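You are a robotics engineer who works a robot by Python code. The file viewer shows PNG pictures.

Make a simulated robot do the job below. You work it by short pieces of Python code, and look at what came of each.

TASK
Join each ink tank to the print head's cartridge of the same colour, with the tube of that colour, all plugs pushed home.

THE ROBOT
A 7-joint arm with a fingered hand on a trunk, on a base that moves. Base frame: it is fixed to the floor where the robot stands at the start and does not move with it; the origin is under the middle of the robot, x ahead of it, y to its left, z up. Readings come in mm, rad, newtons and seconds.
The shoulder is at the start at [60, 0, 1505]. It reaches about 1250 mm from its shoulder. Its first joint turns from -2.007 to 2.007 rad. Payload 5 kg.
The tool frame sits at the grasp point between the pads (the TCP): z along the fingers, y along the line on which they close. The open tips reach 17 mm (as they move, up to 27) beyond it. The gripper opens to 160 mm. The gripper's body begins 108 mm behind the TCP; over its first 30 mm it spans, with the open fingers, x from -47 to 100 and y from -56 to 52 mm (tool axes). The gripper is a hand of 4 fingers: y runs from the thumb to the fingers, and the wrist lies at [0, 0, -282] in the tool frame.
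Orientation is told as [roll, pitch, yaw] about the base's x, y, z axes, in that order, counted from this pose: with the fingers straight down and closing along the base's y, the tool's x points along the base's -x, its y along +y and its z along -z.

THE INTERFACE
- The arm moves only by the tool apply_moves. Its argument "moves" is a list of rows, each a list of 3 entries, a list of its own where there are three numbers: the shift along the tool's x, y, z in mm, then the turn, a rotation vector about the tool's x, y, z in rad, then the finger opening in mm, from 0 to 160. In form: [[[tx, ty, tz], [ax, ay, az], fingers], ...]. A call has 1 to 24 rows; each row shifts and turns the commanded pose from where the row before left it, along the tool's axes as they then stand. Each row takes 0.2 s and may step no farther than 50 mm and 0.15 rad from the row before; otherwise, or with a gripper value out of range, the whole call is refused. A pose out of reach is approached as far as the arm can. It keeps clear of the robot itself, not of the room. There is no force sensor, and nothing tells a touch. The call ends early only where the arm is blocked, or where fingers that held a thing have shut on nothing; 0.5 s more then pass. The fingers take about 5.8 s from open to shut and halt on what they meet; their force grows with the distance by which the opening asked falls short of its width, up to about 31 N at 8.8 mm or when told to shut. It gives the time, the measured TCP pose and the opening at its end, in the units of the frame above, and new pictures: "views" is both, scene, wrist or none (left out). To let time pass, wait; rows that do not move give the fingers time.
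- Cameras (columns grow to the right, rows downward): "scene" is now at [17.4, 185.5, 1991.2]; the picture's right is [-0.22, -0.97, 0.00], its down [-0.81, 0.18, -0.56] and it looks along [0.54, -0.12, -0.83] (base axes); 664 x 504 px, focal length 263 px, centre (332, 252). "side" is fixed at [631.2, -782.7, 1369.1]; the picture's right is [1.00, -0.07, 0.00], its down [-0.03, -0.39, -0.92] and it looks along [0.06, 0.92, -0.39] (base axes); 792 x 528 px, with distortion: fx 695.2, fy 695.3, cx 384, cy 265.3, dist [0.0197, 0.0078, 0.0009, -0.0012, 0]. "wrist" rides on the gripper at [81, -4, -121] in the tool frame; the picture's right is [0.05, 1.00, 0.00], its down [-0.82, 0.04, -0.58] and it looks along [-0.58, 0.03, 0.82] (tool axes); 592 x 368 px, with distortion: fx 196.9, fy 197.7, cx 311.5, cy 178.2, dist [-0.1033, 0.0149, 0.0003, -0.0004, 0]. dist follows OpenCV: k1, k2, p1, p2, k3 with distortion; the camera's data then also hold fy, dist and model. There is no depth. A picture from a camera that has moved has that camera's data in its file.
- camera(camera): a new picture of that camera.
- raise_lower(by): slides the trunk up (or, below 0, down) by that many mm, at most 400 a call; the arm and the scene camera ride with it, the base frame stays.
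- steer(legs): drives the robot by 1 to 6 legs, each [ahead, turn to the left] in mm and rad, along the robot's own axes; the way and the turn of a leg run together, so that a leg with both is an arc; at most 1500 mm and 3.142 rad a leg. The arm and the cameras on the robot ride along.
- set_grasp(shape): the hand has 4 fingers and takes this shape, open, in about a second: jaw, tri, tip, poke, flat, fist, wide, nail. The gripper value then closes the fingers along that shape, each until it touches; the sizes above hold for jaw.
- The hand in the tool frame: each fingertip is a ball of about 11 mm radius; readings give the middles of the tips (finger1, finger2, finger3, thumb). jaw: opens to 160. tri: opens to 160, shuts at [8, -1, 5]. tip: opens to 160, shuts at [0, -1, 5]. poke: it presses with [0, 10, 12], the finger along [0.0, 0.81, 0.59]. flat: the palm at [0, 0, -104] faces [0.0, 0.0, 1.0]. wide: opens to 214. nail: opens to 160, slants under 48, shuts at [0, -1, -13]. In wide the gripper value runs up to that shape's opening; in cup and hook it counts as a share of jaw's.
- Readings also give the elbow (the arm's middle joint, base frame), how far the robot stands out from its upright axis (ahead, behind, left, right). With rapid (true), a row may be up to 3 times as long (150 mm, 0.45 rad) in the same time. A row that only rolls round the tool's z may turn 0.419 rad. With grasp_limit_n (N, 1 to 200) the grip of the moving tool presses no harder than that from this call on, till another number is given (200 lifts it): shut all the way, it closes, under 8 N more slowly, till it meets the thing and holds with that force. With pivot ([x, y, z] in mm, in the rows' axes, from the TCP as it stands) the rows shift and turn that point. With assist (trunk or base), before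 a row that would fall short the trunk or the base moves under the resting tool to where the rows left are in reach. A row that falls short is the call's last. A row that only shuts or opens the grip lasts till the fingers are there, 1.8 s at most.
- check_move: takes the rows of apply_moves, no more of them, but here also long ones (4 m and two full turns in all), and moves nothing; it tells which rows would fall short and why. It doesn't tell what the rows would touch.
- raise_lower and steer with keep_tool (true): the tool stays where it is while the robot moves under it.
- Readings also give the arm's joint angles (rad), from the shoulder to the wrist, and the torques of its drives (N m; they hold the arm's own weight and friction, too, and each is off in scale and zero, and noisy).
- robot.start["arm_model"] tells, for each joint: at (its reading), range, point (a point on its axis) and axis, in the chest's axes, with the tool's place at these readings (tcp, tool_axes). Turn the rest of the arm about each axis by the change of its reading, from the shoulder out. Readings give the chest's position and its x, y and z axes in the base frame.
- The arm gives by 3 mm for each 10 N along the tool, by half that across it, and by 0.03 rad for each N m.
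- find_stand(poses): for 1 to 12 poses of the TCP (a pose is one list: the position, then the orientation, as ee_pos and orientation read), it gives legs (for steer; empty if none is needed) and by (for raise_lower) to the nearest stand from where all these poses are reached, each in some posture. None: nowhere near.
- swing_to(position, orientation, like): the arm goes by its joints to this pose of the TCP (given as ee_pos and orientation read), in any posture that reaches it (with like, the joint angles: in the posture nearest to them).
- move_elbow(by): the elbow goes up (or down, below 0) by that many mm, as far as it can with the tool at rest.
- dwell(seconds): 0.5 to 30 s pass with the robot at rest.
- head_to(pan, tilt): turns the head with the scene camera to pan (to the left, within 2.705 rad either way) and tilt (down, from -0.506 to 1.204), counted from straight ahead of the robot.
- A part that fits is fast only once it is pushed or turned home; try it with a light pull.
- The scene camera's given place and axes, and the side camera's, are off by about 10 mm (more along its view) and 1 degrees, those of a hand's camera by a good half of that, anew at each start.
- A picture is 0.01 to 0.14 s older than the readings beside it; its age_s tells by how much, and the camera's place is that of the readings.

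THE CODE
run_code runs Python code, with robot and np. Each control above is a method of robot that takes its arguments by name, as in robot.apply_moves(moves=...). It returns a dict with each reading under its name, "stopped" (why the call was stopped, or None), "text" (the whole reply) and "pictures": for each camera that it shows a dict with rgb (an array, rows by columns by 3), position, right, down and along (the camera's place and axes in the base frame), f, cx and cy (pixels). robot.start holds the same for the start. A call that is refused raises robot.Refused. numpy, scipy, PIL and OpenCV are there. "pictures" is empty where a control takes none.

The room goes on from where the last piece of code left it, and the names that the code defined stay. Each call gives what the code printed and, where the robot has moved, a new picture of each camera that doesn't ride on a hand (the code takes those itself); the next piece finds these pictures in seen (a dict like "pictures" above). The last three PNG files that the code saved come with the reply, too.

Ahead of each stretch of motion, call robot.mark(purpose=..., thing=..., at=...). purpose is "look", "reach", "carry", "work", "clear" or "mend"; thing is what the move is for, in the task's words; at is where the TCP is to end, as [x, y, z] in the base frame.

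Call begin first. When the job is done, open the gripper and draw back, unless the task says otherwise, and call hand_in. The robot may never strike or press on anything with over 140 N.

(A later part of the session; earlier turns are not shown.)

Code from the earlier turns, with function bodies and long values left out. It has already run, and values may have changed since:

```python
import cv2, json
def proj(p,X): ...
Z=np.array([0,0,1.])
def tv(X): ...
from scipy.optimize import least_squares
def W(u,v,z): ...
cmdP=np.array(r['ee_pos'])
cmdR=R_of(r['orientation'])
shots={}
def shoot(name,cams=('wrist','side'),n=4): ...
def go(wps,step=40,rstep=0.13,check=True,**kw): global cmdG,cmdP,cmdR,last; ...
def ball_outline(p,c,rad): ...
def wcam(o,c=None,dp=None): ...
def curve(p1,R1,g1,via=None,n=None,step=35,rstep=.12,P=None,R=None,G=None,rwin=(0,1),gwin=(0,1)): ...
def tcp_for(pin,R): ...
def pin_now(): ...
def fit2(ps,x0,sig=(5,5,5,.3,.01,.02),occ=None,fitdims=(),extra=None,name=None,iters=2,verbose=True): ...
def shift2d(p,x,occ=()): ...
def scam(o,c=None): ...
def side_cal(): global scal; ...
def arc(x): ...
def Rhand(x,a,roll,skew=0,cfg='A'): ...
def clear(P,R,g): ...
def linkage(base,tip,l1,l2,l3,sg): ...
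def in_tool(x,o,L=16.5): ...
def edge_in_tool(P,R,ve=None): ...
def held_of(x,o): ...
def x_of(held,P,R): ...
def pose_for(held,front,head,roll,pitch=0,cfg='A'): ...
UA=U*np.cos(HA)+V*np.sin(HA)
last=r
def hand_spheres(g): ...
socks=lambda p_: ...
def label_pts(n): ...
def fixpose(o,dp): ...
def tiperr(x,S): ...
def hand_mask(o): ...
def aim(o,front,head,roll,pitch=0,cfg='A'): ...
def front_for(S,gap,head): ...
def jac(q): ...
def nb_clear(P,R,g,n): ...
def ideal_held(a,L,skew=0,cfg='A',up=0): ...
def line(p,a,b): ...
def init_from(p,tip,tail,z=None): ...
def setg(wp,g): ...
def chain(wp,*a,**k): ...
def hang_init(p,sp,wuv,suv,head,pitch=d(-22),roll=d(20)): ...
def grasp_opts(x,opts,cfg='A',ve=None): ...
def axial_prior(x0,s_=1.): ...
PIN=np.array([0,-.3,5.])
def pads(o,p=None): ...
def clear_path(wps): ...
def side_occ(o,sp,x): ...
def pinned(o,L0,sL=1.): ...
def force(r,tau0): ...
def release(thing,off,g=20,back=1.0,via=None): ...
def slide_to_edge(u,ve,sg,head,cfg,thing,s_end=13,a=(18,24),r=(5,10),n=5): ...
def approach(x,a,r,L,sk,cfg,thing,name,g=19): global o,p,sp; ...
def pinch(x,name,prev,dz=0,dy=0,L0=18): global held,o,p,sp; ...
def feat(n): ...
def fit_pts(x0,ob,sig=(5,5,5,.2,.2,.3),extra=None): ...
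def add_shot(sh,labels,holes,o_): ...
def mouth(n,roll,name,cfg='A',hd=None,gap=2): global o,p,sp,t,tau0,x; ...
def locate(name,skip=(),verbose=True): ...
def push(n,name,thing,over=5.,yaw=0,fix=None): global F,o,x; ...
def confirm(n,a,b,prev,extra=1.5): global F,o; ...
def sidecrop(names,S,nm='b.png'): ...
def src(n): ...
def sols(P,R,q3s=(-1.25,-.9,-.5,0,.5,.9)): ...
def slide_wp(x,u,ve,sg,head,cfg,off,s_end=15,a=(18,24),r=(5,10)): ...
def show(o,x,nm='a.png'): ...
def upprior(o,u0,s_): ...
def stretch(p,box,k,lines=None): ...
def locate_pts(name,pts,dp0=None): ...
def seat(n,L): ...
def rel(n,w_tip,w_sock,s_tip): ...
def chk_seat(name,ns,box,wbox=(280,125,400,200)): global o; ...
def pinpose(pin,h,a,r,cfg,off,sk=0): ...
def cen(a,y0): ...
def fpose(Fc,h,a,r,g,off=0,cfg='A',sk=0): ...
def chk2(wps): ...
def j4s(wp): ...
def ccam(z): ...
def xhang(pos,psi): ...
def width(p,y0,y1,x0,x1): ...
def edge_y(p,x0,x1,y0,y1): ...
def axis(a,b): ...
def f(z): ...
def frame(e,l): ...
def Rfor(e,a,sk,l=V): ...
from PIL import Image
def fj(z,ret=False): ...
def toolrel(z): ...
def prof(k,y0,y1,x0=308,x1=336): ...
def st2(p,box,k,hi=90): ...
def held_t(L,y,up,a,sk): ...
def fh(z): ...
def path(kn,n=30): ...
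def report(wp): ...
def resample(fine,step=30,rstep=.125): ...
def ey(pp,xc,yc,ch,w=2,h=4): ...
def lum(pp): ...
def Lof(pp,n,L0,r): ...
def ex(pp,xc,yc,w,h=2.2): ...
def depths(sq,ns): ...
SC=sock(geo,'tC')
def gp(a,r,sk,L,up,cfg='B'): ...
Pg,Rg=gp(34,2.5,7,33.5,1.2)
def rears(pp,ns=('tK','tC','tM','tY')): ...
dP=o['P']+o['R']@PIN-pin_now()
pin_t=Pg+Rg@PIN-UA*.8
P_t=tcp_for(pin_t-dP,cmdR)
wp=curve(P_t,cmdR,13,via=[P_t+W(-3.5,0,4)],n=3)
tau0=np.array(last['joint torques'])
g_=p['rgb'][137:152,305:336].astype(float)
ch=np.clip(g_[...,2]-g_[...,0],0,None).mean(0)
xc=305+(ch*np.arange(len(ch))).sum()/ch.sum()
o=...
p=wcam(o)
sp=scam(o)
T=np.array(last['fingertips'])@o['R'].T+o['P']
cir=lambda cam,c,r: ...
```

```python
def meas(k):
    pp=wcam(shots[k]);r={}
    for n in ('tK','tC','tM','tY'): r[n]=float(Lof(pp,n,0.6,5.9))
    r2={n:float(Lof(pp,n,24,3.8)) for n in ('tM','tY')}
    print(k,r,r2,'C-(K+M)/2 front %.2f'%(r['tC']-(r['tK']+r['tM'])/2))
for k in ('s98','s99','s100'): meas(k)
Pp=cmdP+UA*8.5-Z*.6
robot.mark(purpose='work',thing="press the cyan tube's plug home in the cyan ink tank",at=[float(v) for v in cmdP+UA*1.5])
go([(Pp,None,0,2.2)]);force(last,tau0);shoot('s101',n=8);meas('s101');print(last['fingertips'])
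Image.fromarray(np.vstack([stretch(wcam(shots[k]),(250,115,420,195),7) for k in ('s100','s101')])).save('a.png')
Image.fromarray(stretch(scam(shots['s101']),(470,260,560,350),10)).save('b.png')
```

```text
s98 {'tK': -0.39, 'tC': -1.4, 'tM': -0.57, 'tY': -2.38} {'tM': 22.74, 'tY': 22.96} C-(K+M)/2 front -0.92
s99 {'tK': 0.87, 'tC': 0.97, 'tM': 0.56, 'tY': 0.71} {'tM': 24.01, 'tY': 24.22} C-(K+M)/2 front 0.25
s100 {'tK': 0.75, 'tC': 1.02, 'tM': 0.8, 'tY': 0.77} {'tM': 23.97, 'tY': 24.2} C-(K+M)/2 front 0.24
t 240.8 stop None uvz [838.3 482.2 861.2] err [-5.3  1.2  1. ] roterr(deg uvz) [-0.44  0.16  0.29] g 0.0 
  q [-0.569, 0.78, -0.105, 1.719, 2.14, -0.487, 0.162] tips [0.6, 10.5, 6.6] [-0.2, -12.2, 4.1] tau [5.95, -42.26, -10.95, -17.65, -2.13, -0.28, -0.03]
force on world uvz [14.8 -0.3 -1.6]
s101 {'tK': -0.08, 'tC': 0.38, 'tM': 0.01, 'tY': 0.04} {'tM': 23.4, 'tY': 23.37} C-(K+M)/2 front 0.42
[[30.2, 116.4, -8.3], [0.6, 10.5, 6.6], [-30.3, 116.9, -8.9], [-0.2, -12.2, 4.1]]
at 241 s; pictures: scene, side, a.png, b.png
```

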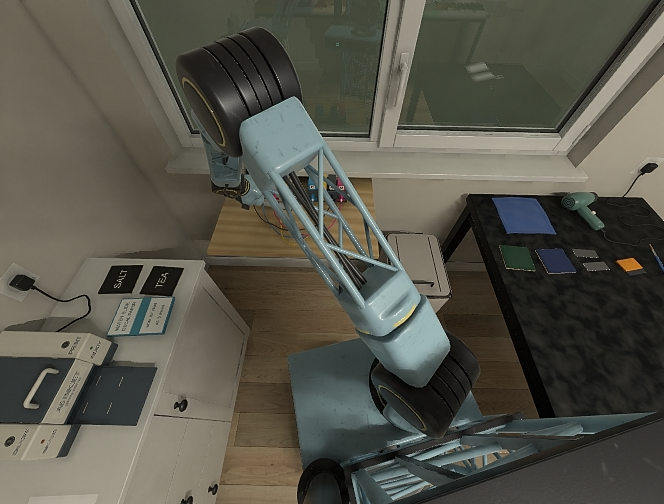

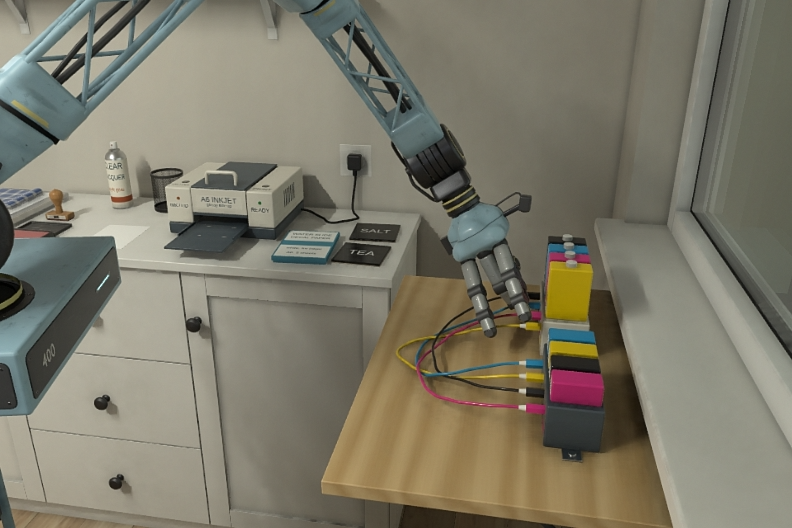

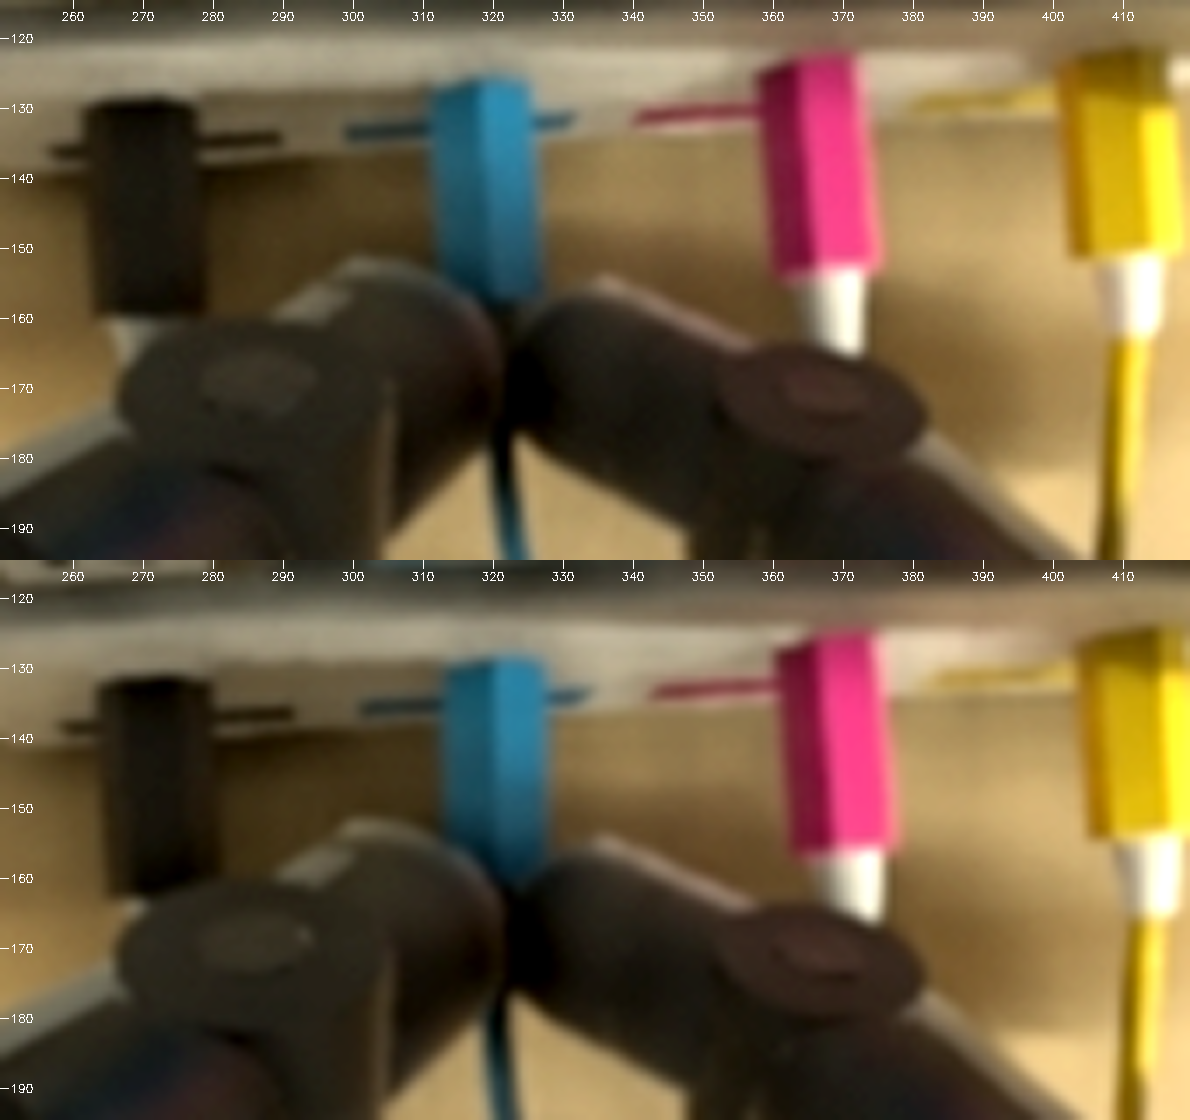

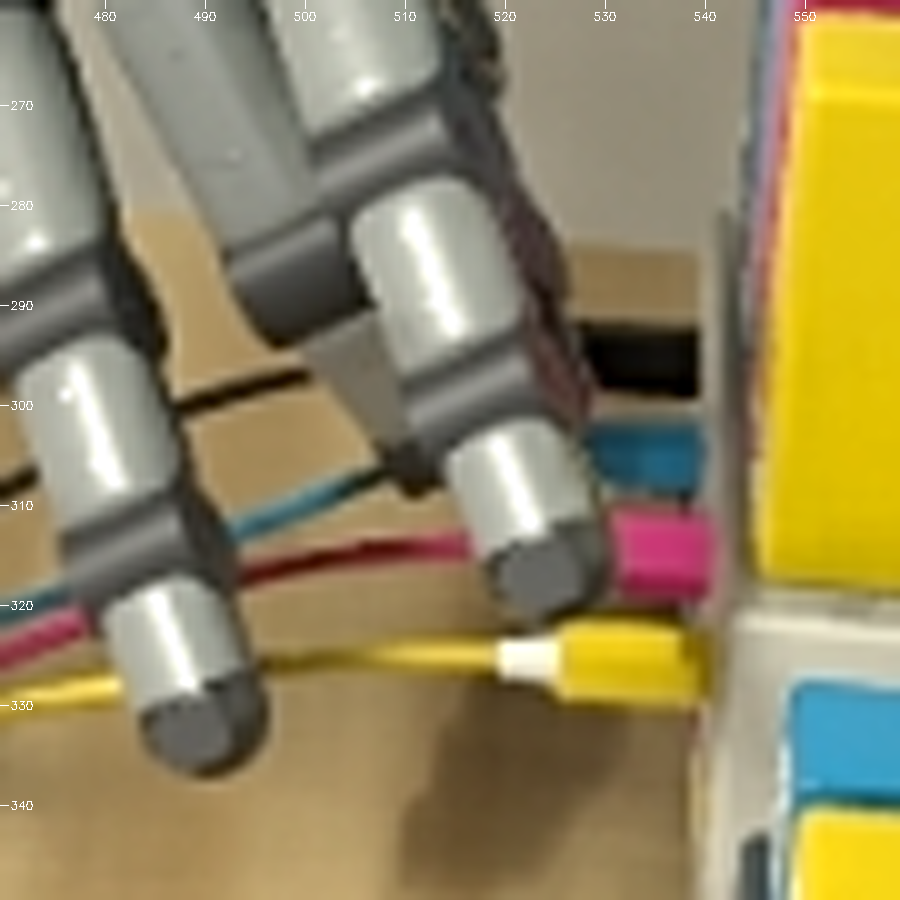

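```python
def pshift(ka,kb,box,s0):
    A_=shots[ka]['wrist']['rgb'].astype(np.float32);B_=shots[kb]['wrist']['rgb'].astype(np.float32)
    X_,Y_=[a.astype(np.float32) for a in np.meshgrid(np.arange(box[0],box[2]),np.arange(box[1],box[3]))];a=A_[box[1]:box[3],box[0]:box[2]].reshape(-1,3)
    def f(s):
        b=cv2.resize(B_[100:210,240:440],None,fx=8,fy=8,interpolation=cv2.INTER_CUBIC)
        b=cv2.remap(b,((X_+s[0]-240+.5)*8-.5).astype(np.float32),((Y_+s[1]-100+.5)*8-.5).astype(np.float32),cv2.INTER_LINEAR).reshape(-1,3);M=np.c_[b,np.ones(len(b))]
        return (M@np.linalg.lstsq(M,a,rcond=None)[0]-a).ravel()
    return least_squares(lambda z:f(z-20),np.array(s0)+20.,diff_step=.004).x-20
bx={'tK':(258,124,281,133),'tC':(308,121,329,130),'tM':(355,118,376,128),'tY':(399,118,419,127)}
for n,b_ in bx.items(): print(n,pshift('s100','s101',b_,(2,2.5)),pshift('s100','s99',b_,(.5,0)))
Image.fromarray(np.hstack([st2(wcam(shots[k]),(302,118,338,180),12,110) for k in ('s99','s100','s101')])).save('a.png')
```

```text
tK [2.16  2.548] [0.662 0.082]
tC [2.134 2.755] [0.794 0.133]
tM [2.821 2.791] [0.638 0.109]
tY [2.839 2.884] [0.776 0.055]
at 241 s; pictures: a.png
```

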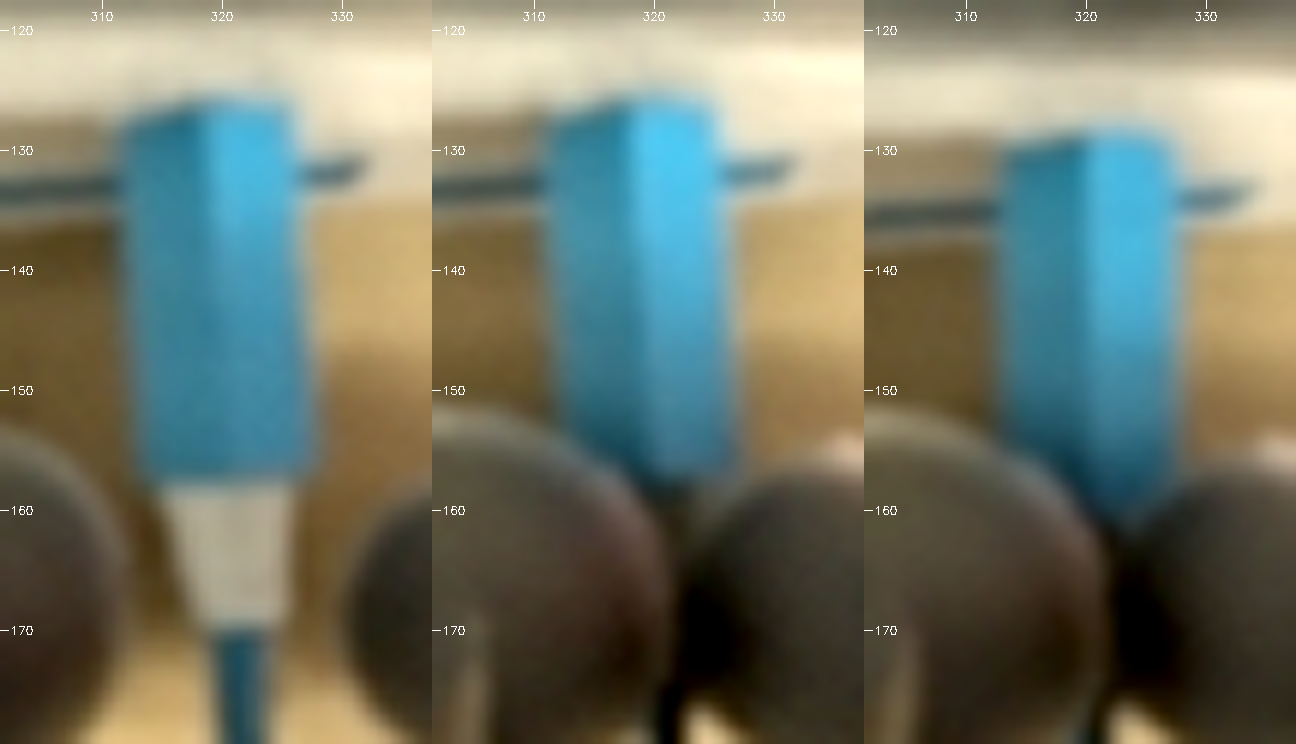

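```python
go([(cmdP+UA*3.5+W(0,-.9,-.4),None,0,1.5)]);force(last,tau0);shoot('s102',n=8);meas('s102');print(last['fingertips'])
for n,b_ in bx.items(): print(n,pshift('s100','s102',b_,(2,3.2)))
Image.fromarray(np.vstack([stretch(wcam(shots[k]),(250,115,420,195),7) for k in ('s101','s102')])).save('a.png')
```

```text
t 241.6 stop None uvz [839.2 483.3 861.2] err [-7.9  3.2  1.4] roterr(deg uvz) [-0.42  0.39  0.47] g 0.5 
  q [-0.564, 0.78, -0.101, 1.716, 2.142, -0.487, 0.155] tips [0.6, 10.5, 6.6] [0.4, -12.4, 3.1] tau [8.79, -43.41, -14.36, -20.26, -2.76, -0.43, 0.0]
force on world uvz [21.1 -0.9 -1.3]
s102 {'tK': -0.14, 'tC': 0.19, 'tM': 0.72, 'tY': -0.41} {'tM': 23.03, 'tY': 23.28} C-(K+M)/2 front -0.10
[[30.2, 116.4, -8.3], [0.6, 10.5, 6.6], [-30.3, 116.9, -8.9], [0.4, -12.4, 3.1]]
tK [2.354 3.42 ]
tC [2.229 3.675]
tM [3.137 3.607]
tY [3.446 3.728]
at 242 s; pictures: scene, side, a.png
```

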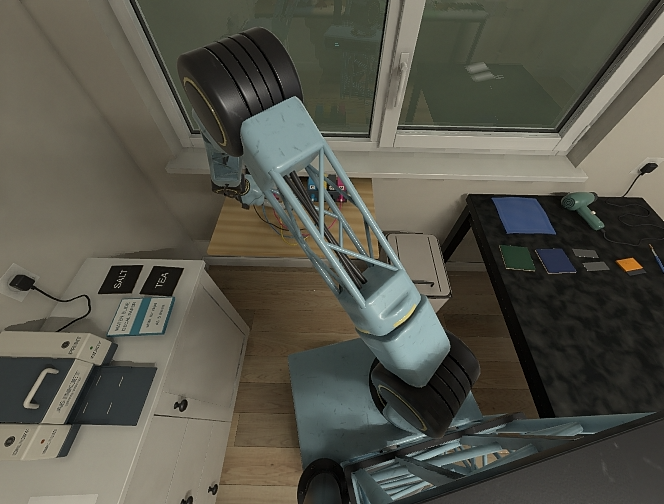

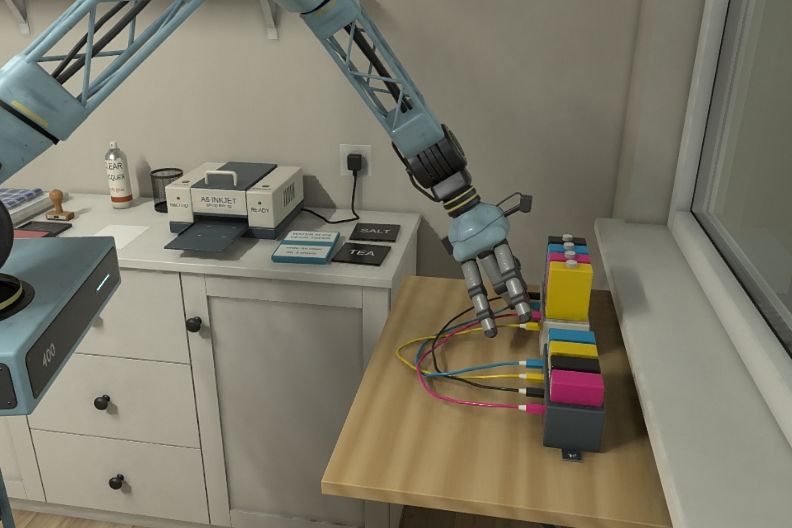

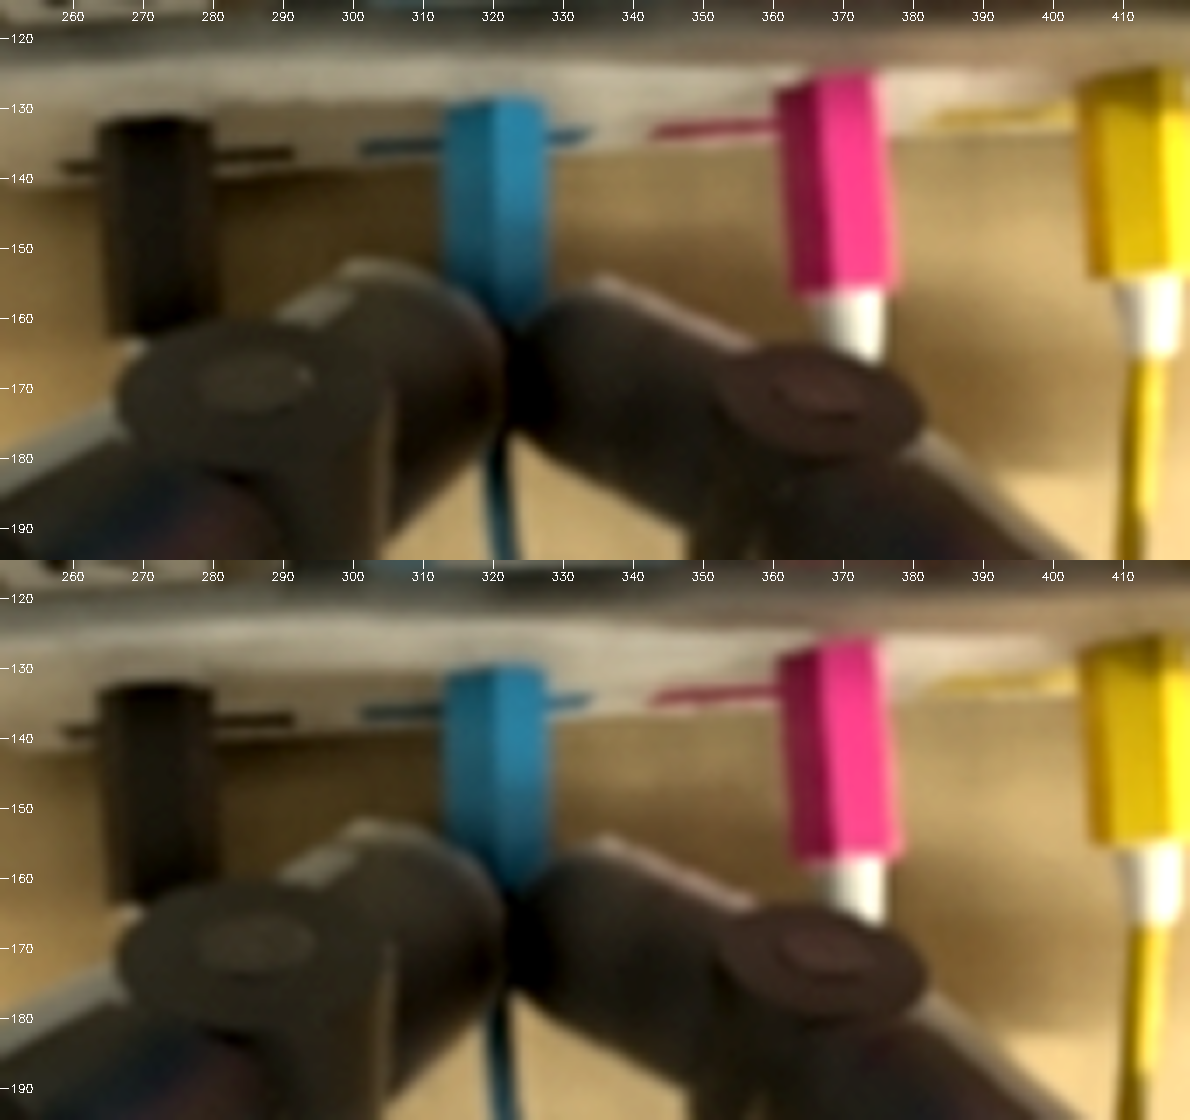

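```python
Pq=cmdP-UA*12+W(0,1.1,.4)
robot.mark(purpose='work',thing="light pull on the cyan tube's plug in the cyan ink tank",at=[float(v) for v in Pq])
go([(Pq,None,0,3)]);force(last,tau0);shoot('s103',n=8);meas('s103');print(last['fingertips'])
for n,b_ in bx.items(): print(n,pshift('s100','s103',b_,(.5,1)))
Image.fromarray(np.vstack([stretch(wcam(shots[k]),(250,115,420,195),7) for k in ('s100','s103')])).save('a.png')
```

```text
t 243.1 stop None uvz [837.1 482.2 861.6] err [2.1 0.9 1.4] roterr(deg uvz) [-0.43 -0.18  0.15] g 0.1 
  q [-0.578, 0.775, -0.113, 1.73, 2.126, -0.482, 0.183] tips [0.6, 10.5, 6.6] [0.0, -13.4, 3.7] tau [-1.55, -38.86, -5.07, -11.39, -0.39, -0.43, 0.05]
force on world uvz [-0.6 -1.  -1.8]
s103 {'tK': 0.03, 'tC': -0.21, 'tM': -0.36, 'tY': -0.18} {'tM': 23.62, 'tY': 23.74} C-(K+M)/2 front -0.05
[[30.2, 116.4, -8.3], [0.6, 10.5, 6.6], [-30.3, 116.9, -8.9], [0.0, -13.4, 3.7]]
tK [-0.135  1.752]
tC [-0.316  1.623]
tM [-0.284  1.657]
tY [0.082 1.53 ]
at 243 s; pictures: scene, side, a.png
```

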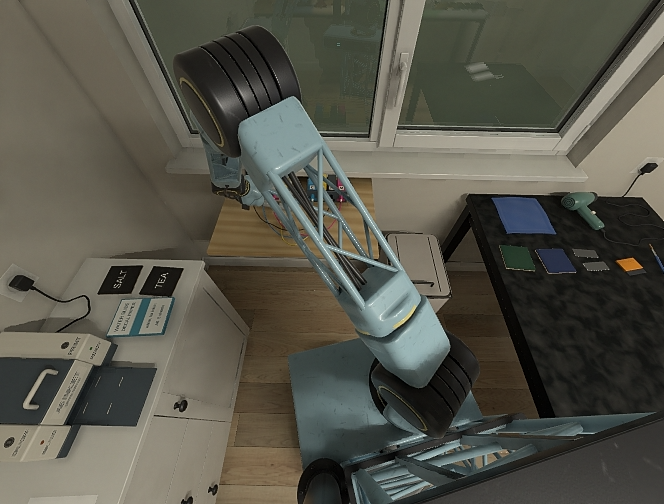

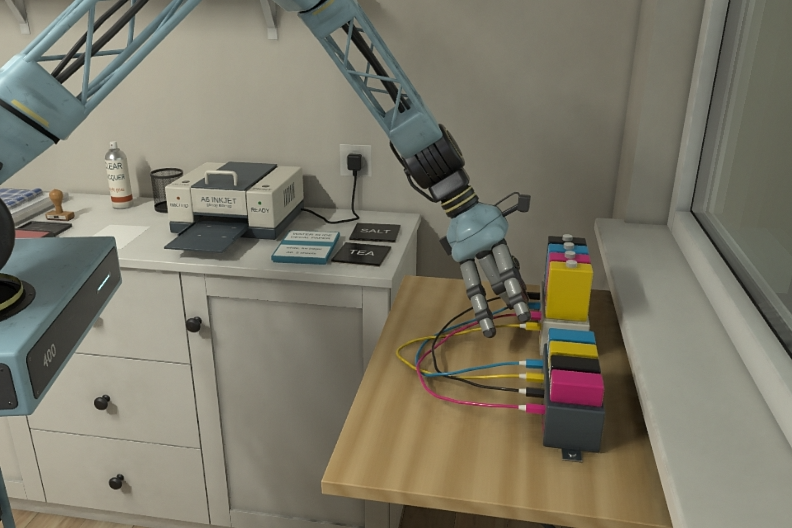

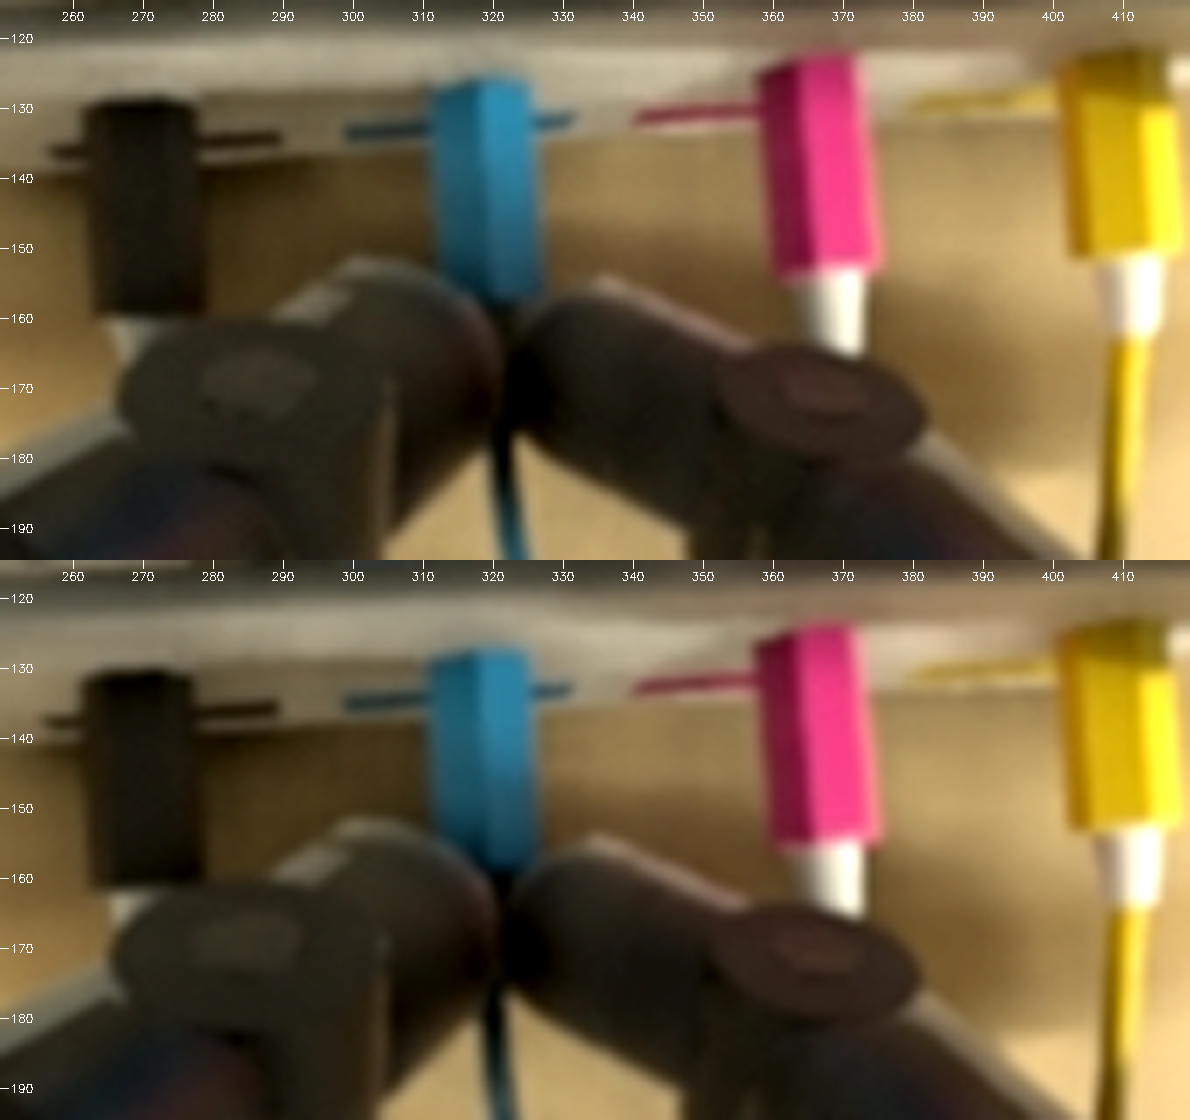

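```python
go([(cmdP-UA*2,None,0,1)]);force(last,tau0);shoot('s104',n=8);meas('s104')
for n,b_ in bx.items(): print(n,pshift('s100','s104',b_,(0,1)))
Image.fromarray(np.vstack([stretch(wcam(shots[k]),(250,115,420,195),7) for k in ('s100','s104')])).save('a.png')
```

```text
t 243.7 stop None uvz [835.2 482.  861.2] err [2.1 0.7 1. ] roterr(deg uvz) [-0.43 -0.24  0.15] g 0.1 
  q [-0.581, 0.773, -0.115, 1.733, 2.122, -0.482, 0.188] tips [-0.8, 9.2, 7.0] [0.0, -13.4, 3.7] tau [-3.48, -39.1, -3.65, -10.02, -0.18, -0.04, 0.04]
force on world uvz [-3.3  0.  -1.8]
s104 {'tK': 0.88, 'tC': 1.04, 'tM': 1.81, 'tY': 0.57} {'tM': 24.04, 'tY': 24.27} C-(K+M)/2 front -0.30
tK [-0.246  0.14 ]
tC [-0.128  0.18 ]
tM [-0.218  0.014]
tY [0.034 0.106]
at 244 s; pictures: scene, side, a.png
```

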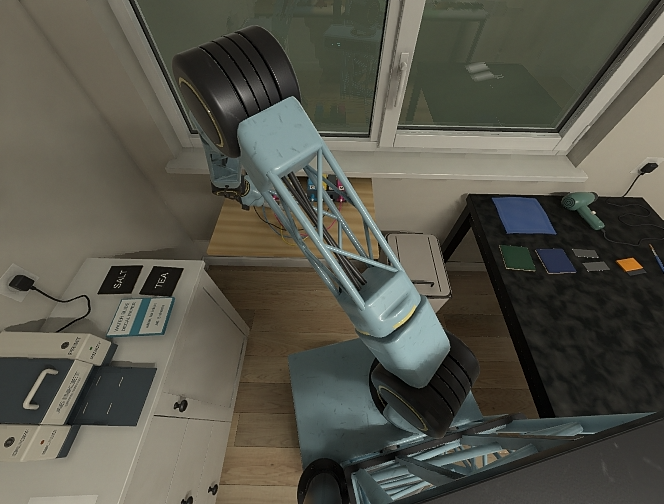

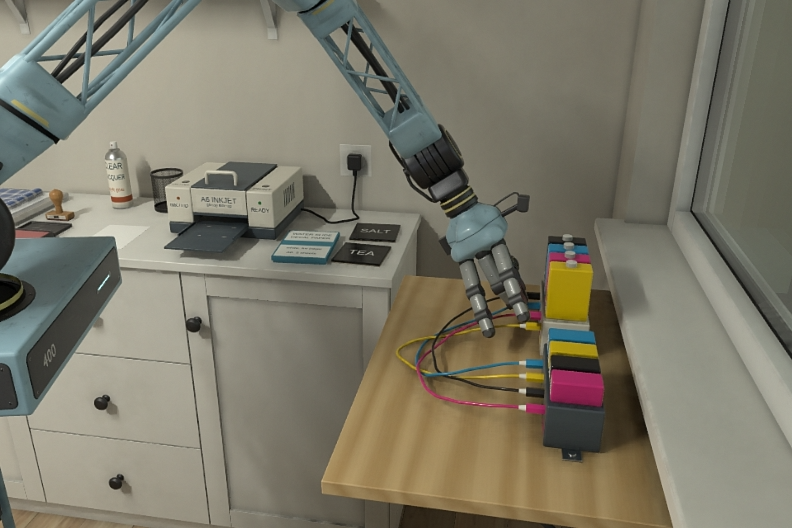

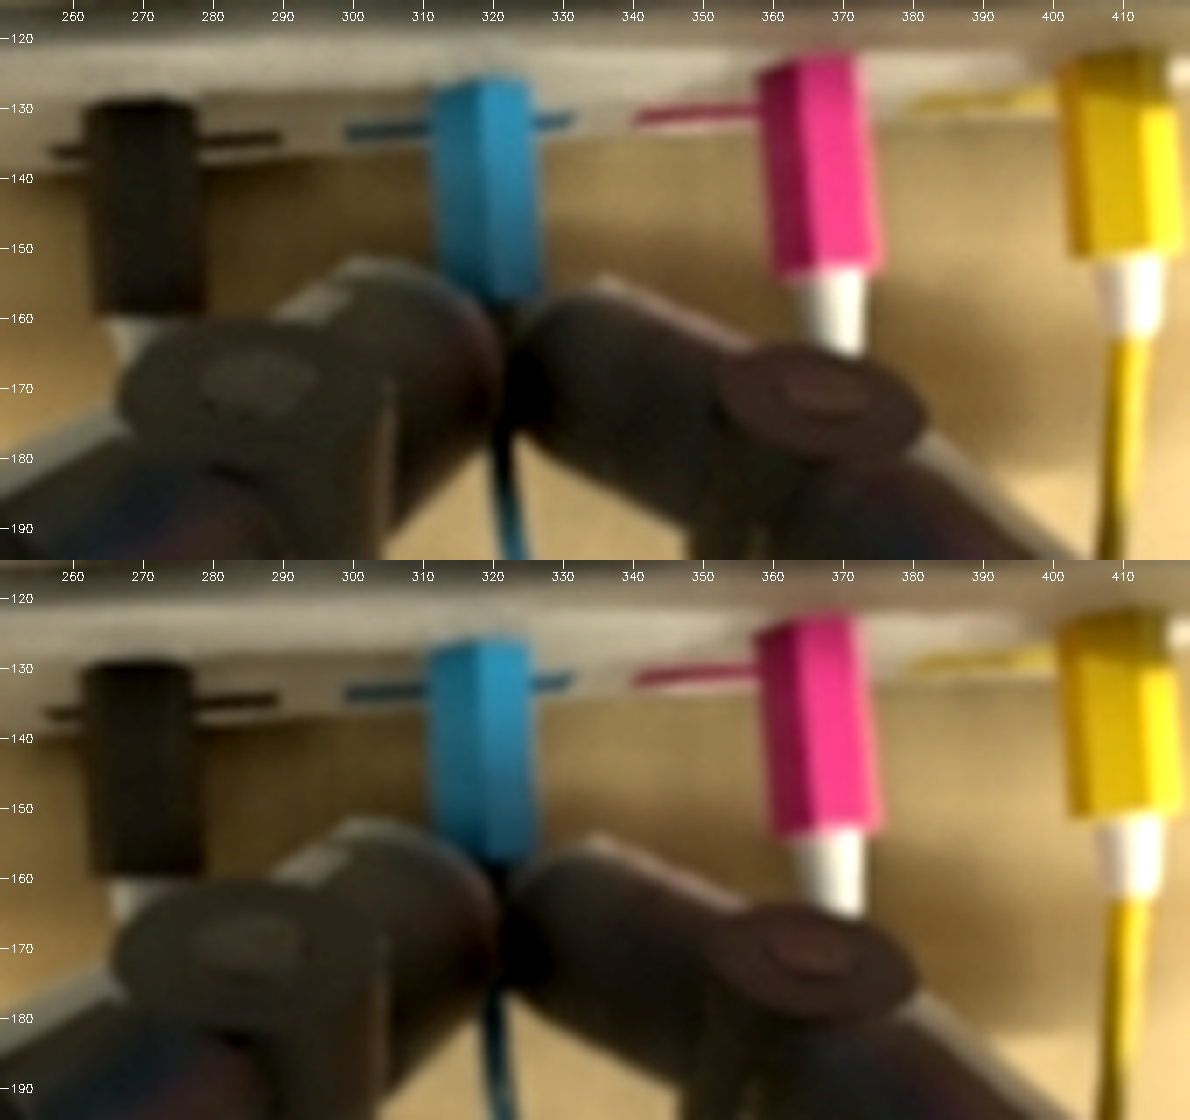

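```python
Pe=cmdP+W(-150,20,160)
robot.mark(purpose='clear',thing="cyan tube's plug in the cyan ink tank",at=[float(v) for v in Pe])
go([(cmdP,None,13)]);shoot('s105',n=8);meas('s105')
for k in ('s99','s105'):
    pp=wcam(shots[k]);print(k,{n:float(Lof(pp,n,24.5,3.8)) for n in ('tC','tM','tY')},{n:float(Lof(pp,n,33.8,2)) for n in ('tC','tY')})
Image.fromarray(np.vstack([stretch(wcam(shots[k]),(250,115,420,195),7) for k in ('s99','s105')])).save('a.png')
w1=curve(Pe,cmdR,80,via=[cmdP+W(-5,1,18),cmdP+W(-25,4,90)],step=34,gwin=(.3,1));b=clear_path(w1);chk2(w1);print(j4s(w1)[-1],[(tv(w_[0]).round(0).tolist(),round(w_[2])) for w_ in w1])
```

```text
t 244.9 stop None uvz [834.5 482.8 860.6] err [1.4 1.6 0.4] roterr(deg uvz) [-0.52 -0.23  0.26] g 12.7 
  q [-0.581, 0.773, -0.113, 1.733, 2.124, -0.483, 0.187] tips [0.3, 16.9, 5.9] [-0.1, -20.0, 5.2] tau [-1.19, -41.24, -5.16, -12.53, -0.55, -0.24, -0.04]
s105 {'tK': 0.32, 'tC': 0.35, 'tM': 0.02, 'tY': -0.17} {'tM': 23.63, 'tY': 23.72} C-(K+M)/2 front 0.18
s99 {'tC': 25.78, 'tM': 24.02, 'tY': 24.21} {'tC': 34.38, 'tY': 33.84}
s105 {'tC': 24.83, 'tM': 23.64, 'tY': 23.71} {'tC': 33.16, 'tY': 32.99}
{'tankholder': (22.6, 'thumb2', '1/33'), 'tY': (27.1, 'idle-', '1/33'), 'tM': (4.7, 'fing2', '1/33'), 'tC': (4.2, 'fing2', '1/33'), 'tK': (1.7, 'thumb2', '1/33')}
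11 every row is in reach
fingertips at the last pose, as now bent (base frame): [[760.0, 196.0, 1053.0], [785.0, 298.0, 1017.0], [711.0, 212.0, 1022.0], [798.0, 332.0, 1016.0]]
[-0.781  0.422 -0.113  1.934  2.31  -0.689  0.112] [([832.0, 481.0, 864.0], 13), ([830.0, 482.0, 871.0], 13), ([826.0, 482.0, 881.0], 13), ([820.0, 483.0, 894.0], 16), ([810.0, 485.0, 911.0], 27), ([795.0, 487.0, 931.0], 37), ([777.0, 489.0, 951.0], 48), ([754.0, 492.0, 972.0], 58), ([729.0, 495.0, 991.0], 67), ([705.0, 498.0, 1007.0], 74), ([683.0, 501.0, 1020.0], 80)]
at 245 s; pictures: scene, side, a.png
```

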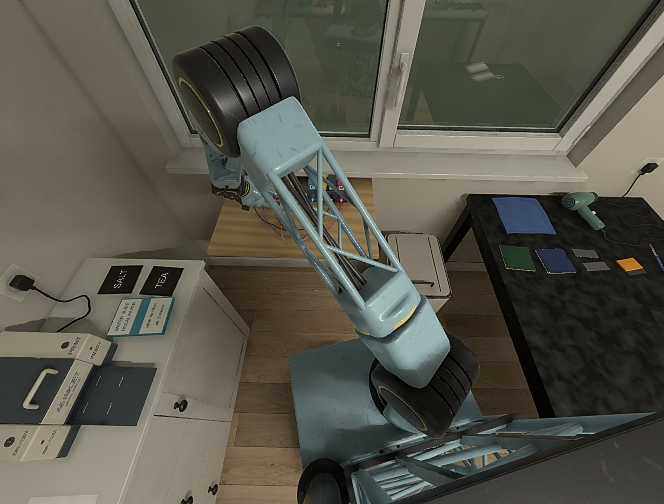

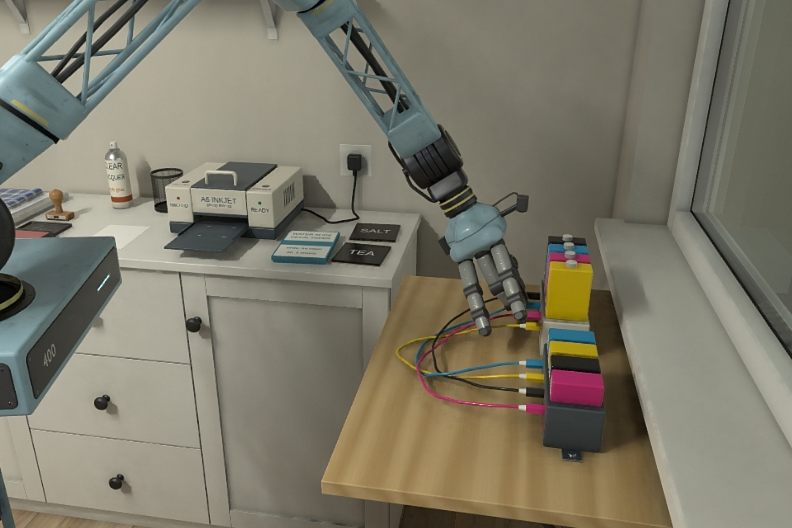

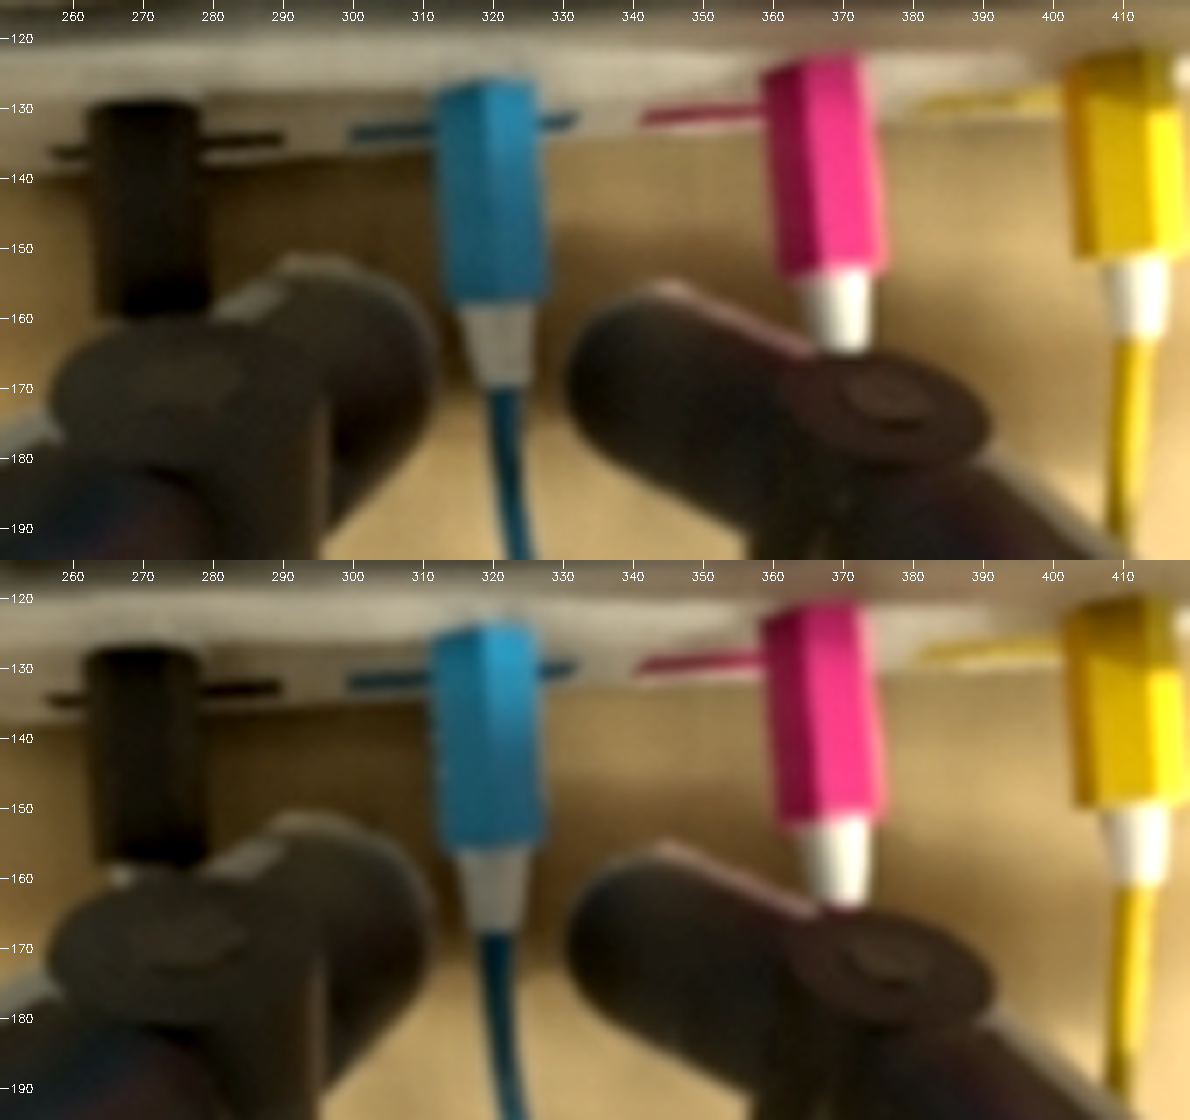

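```python
go(w1)
shoot('s106',n=12);o=shots['s106'];p=wcam(o);sq=scam(o)
depths(sq,['tK','tC','tM','tY','hC','hY','hK','hM'])
Image.fromarray(stretch(sq,(385,225,615,465),5)).save('a.png')
Image.fromarray(p['rgb'].astype(np.uint8)).resize((1480,920),Image.BICUBIC).save('c.png')
s0=robot.start['pictures']['side']['rgb'].astype(float);s1=sq['rgb'].astype(float)
df=np.abs(cv2.GaussianBlur(s1,(0,0),1)*s0.mean()/s1.mean()-cv2.GaussianBlur(s0,(0,0),1))
Image.fromarray(np.vstack([s0,np.clip(df*4,0,255)]).astype(np.uint8)).save('b.png');print(last['gripper_width'])
```

```text
t 247.6 stop None uvz [ 682.6  502.1 1020.1] err [-0.5  0.9 -0.1] roterr(deg uvz) [-0.48 -0.24  0.18] g 59.4 
  q [-0.703, 0.424, -0.009, 1.929, 2.253, -0.724, 0.15] tips [0.2, 40.8, 6.4] [0.2, -42.2, 4.1] tau [-1.22, -31.72, -3.31, -13.72, -0.76, -0.29, 0.0]
tK [np.float64(23.69), np.float64(32.76)] mean 28.23
tC [np.float64(23.83), np.float64(33.65)] mean 28.74
tM [np.float64(23.55), np.float64(33.29)] mean 28.42
tY [np.float64(23.66), np.float64(33.05)] mean 28.35
hC [np.float64(23.59), np.float64(33.47)] mean 28.53
hY [np.float64(23.04), np.float64(33.07)] mean 28.05
hK [np.float64(23.54), np.float64(32.92)] mean 28.23
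hM [np.float64(23.6), np.float64(32.97)] mean 28.29
59.4
at 248 s; pictures: scene, side, a.png, c.png, b.png
```

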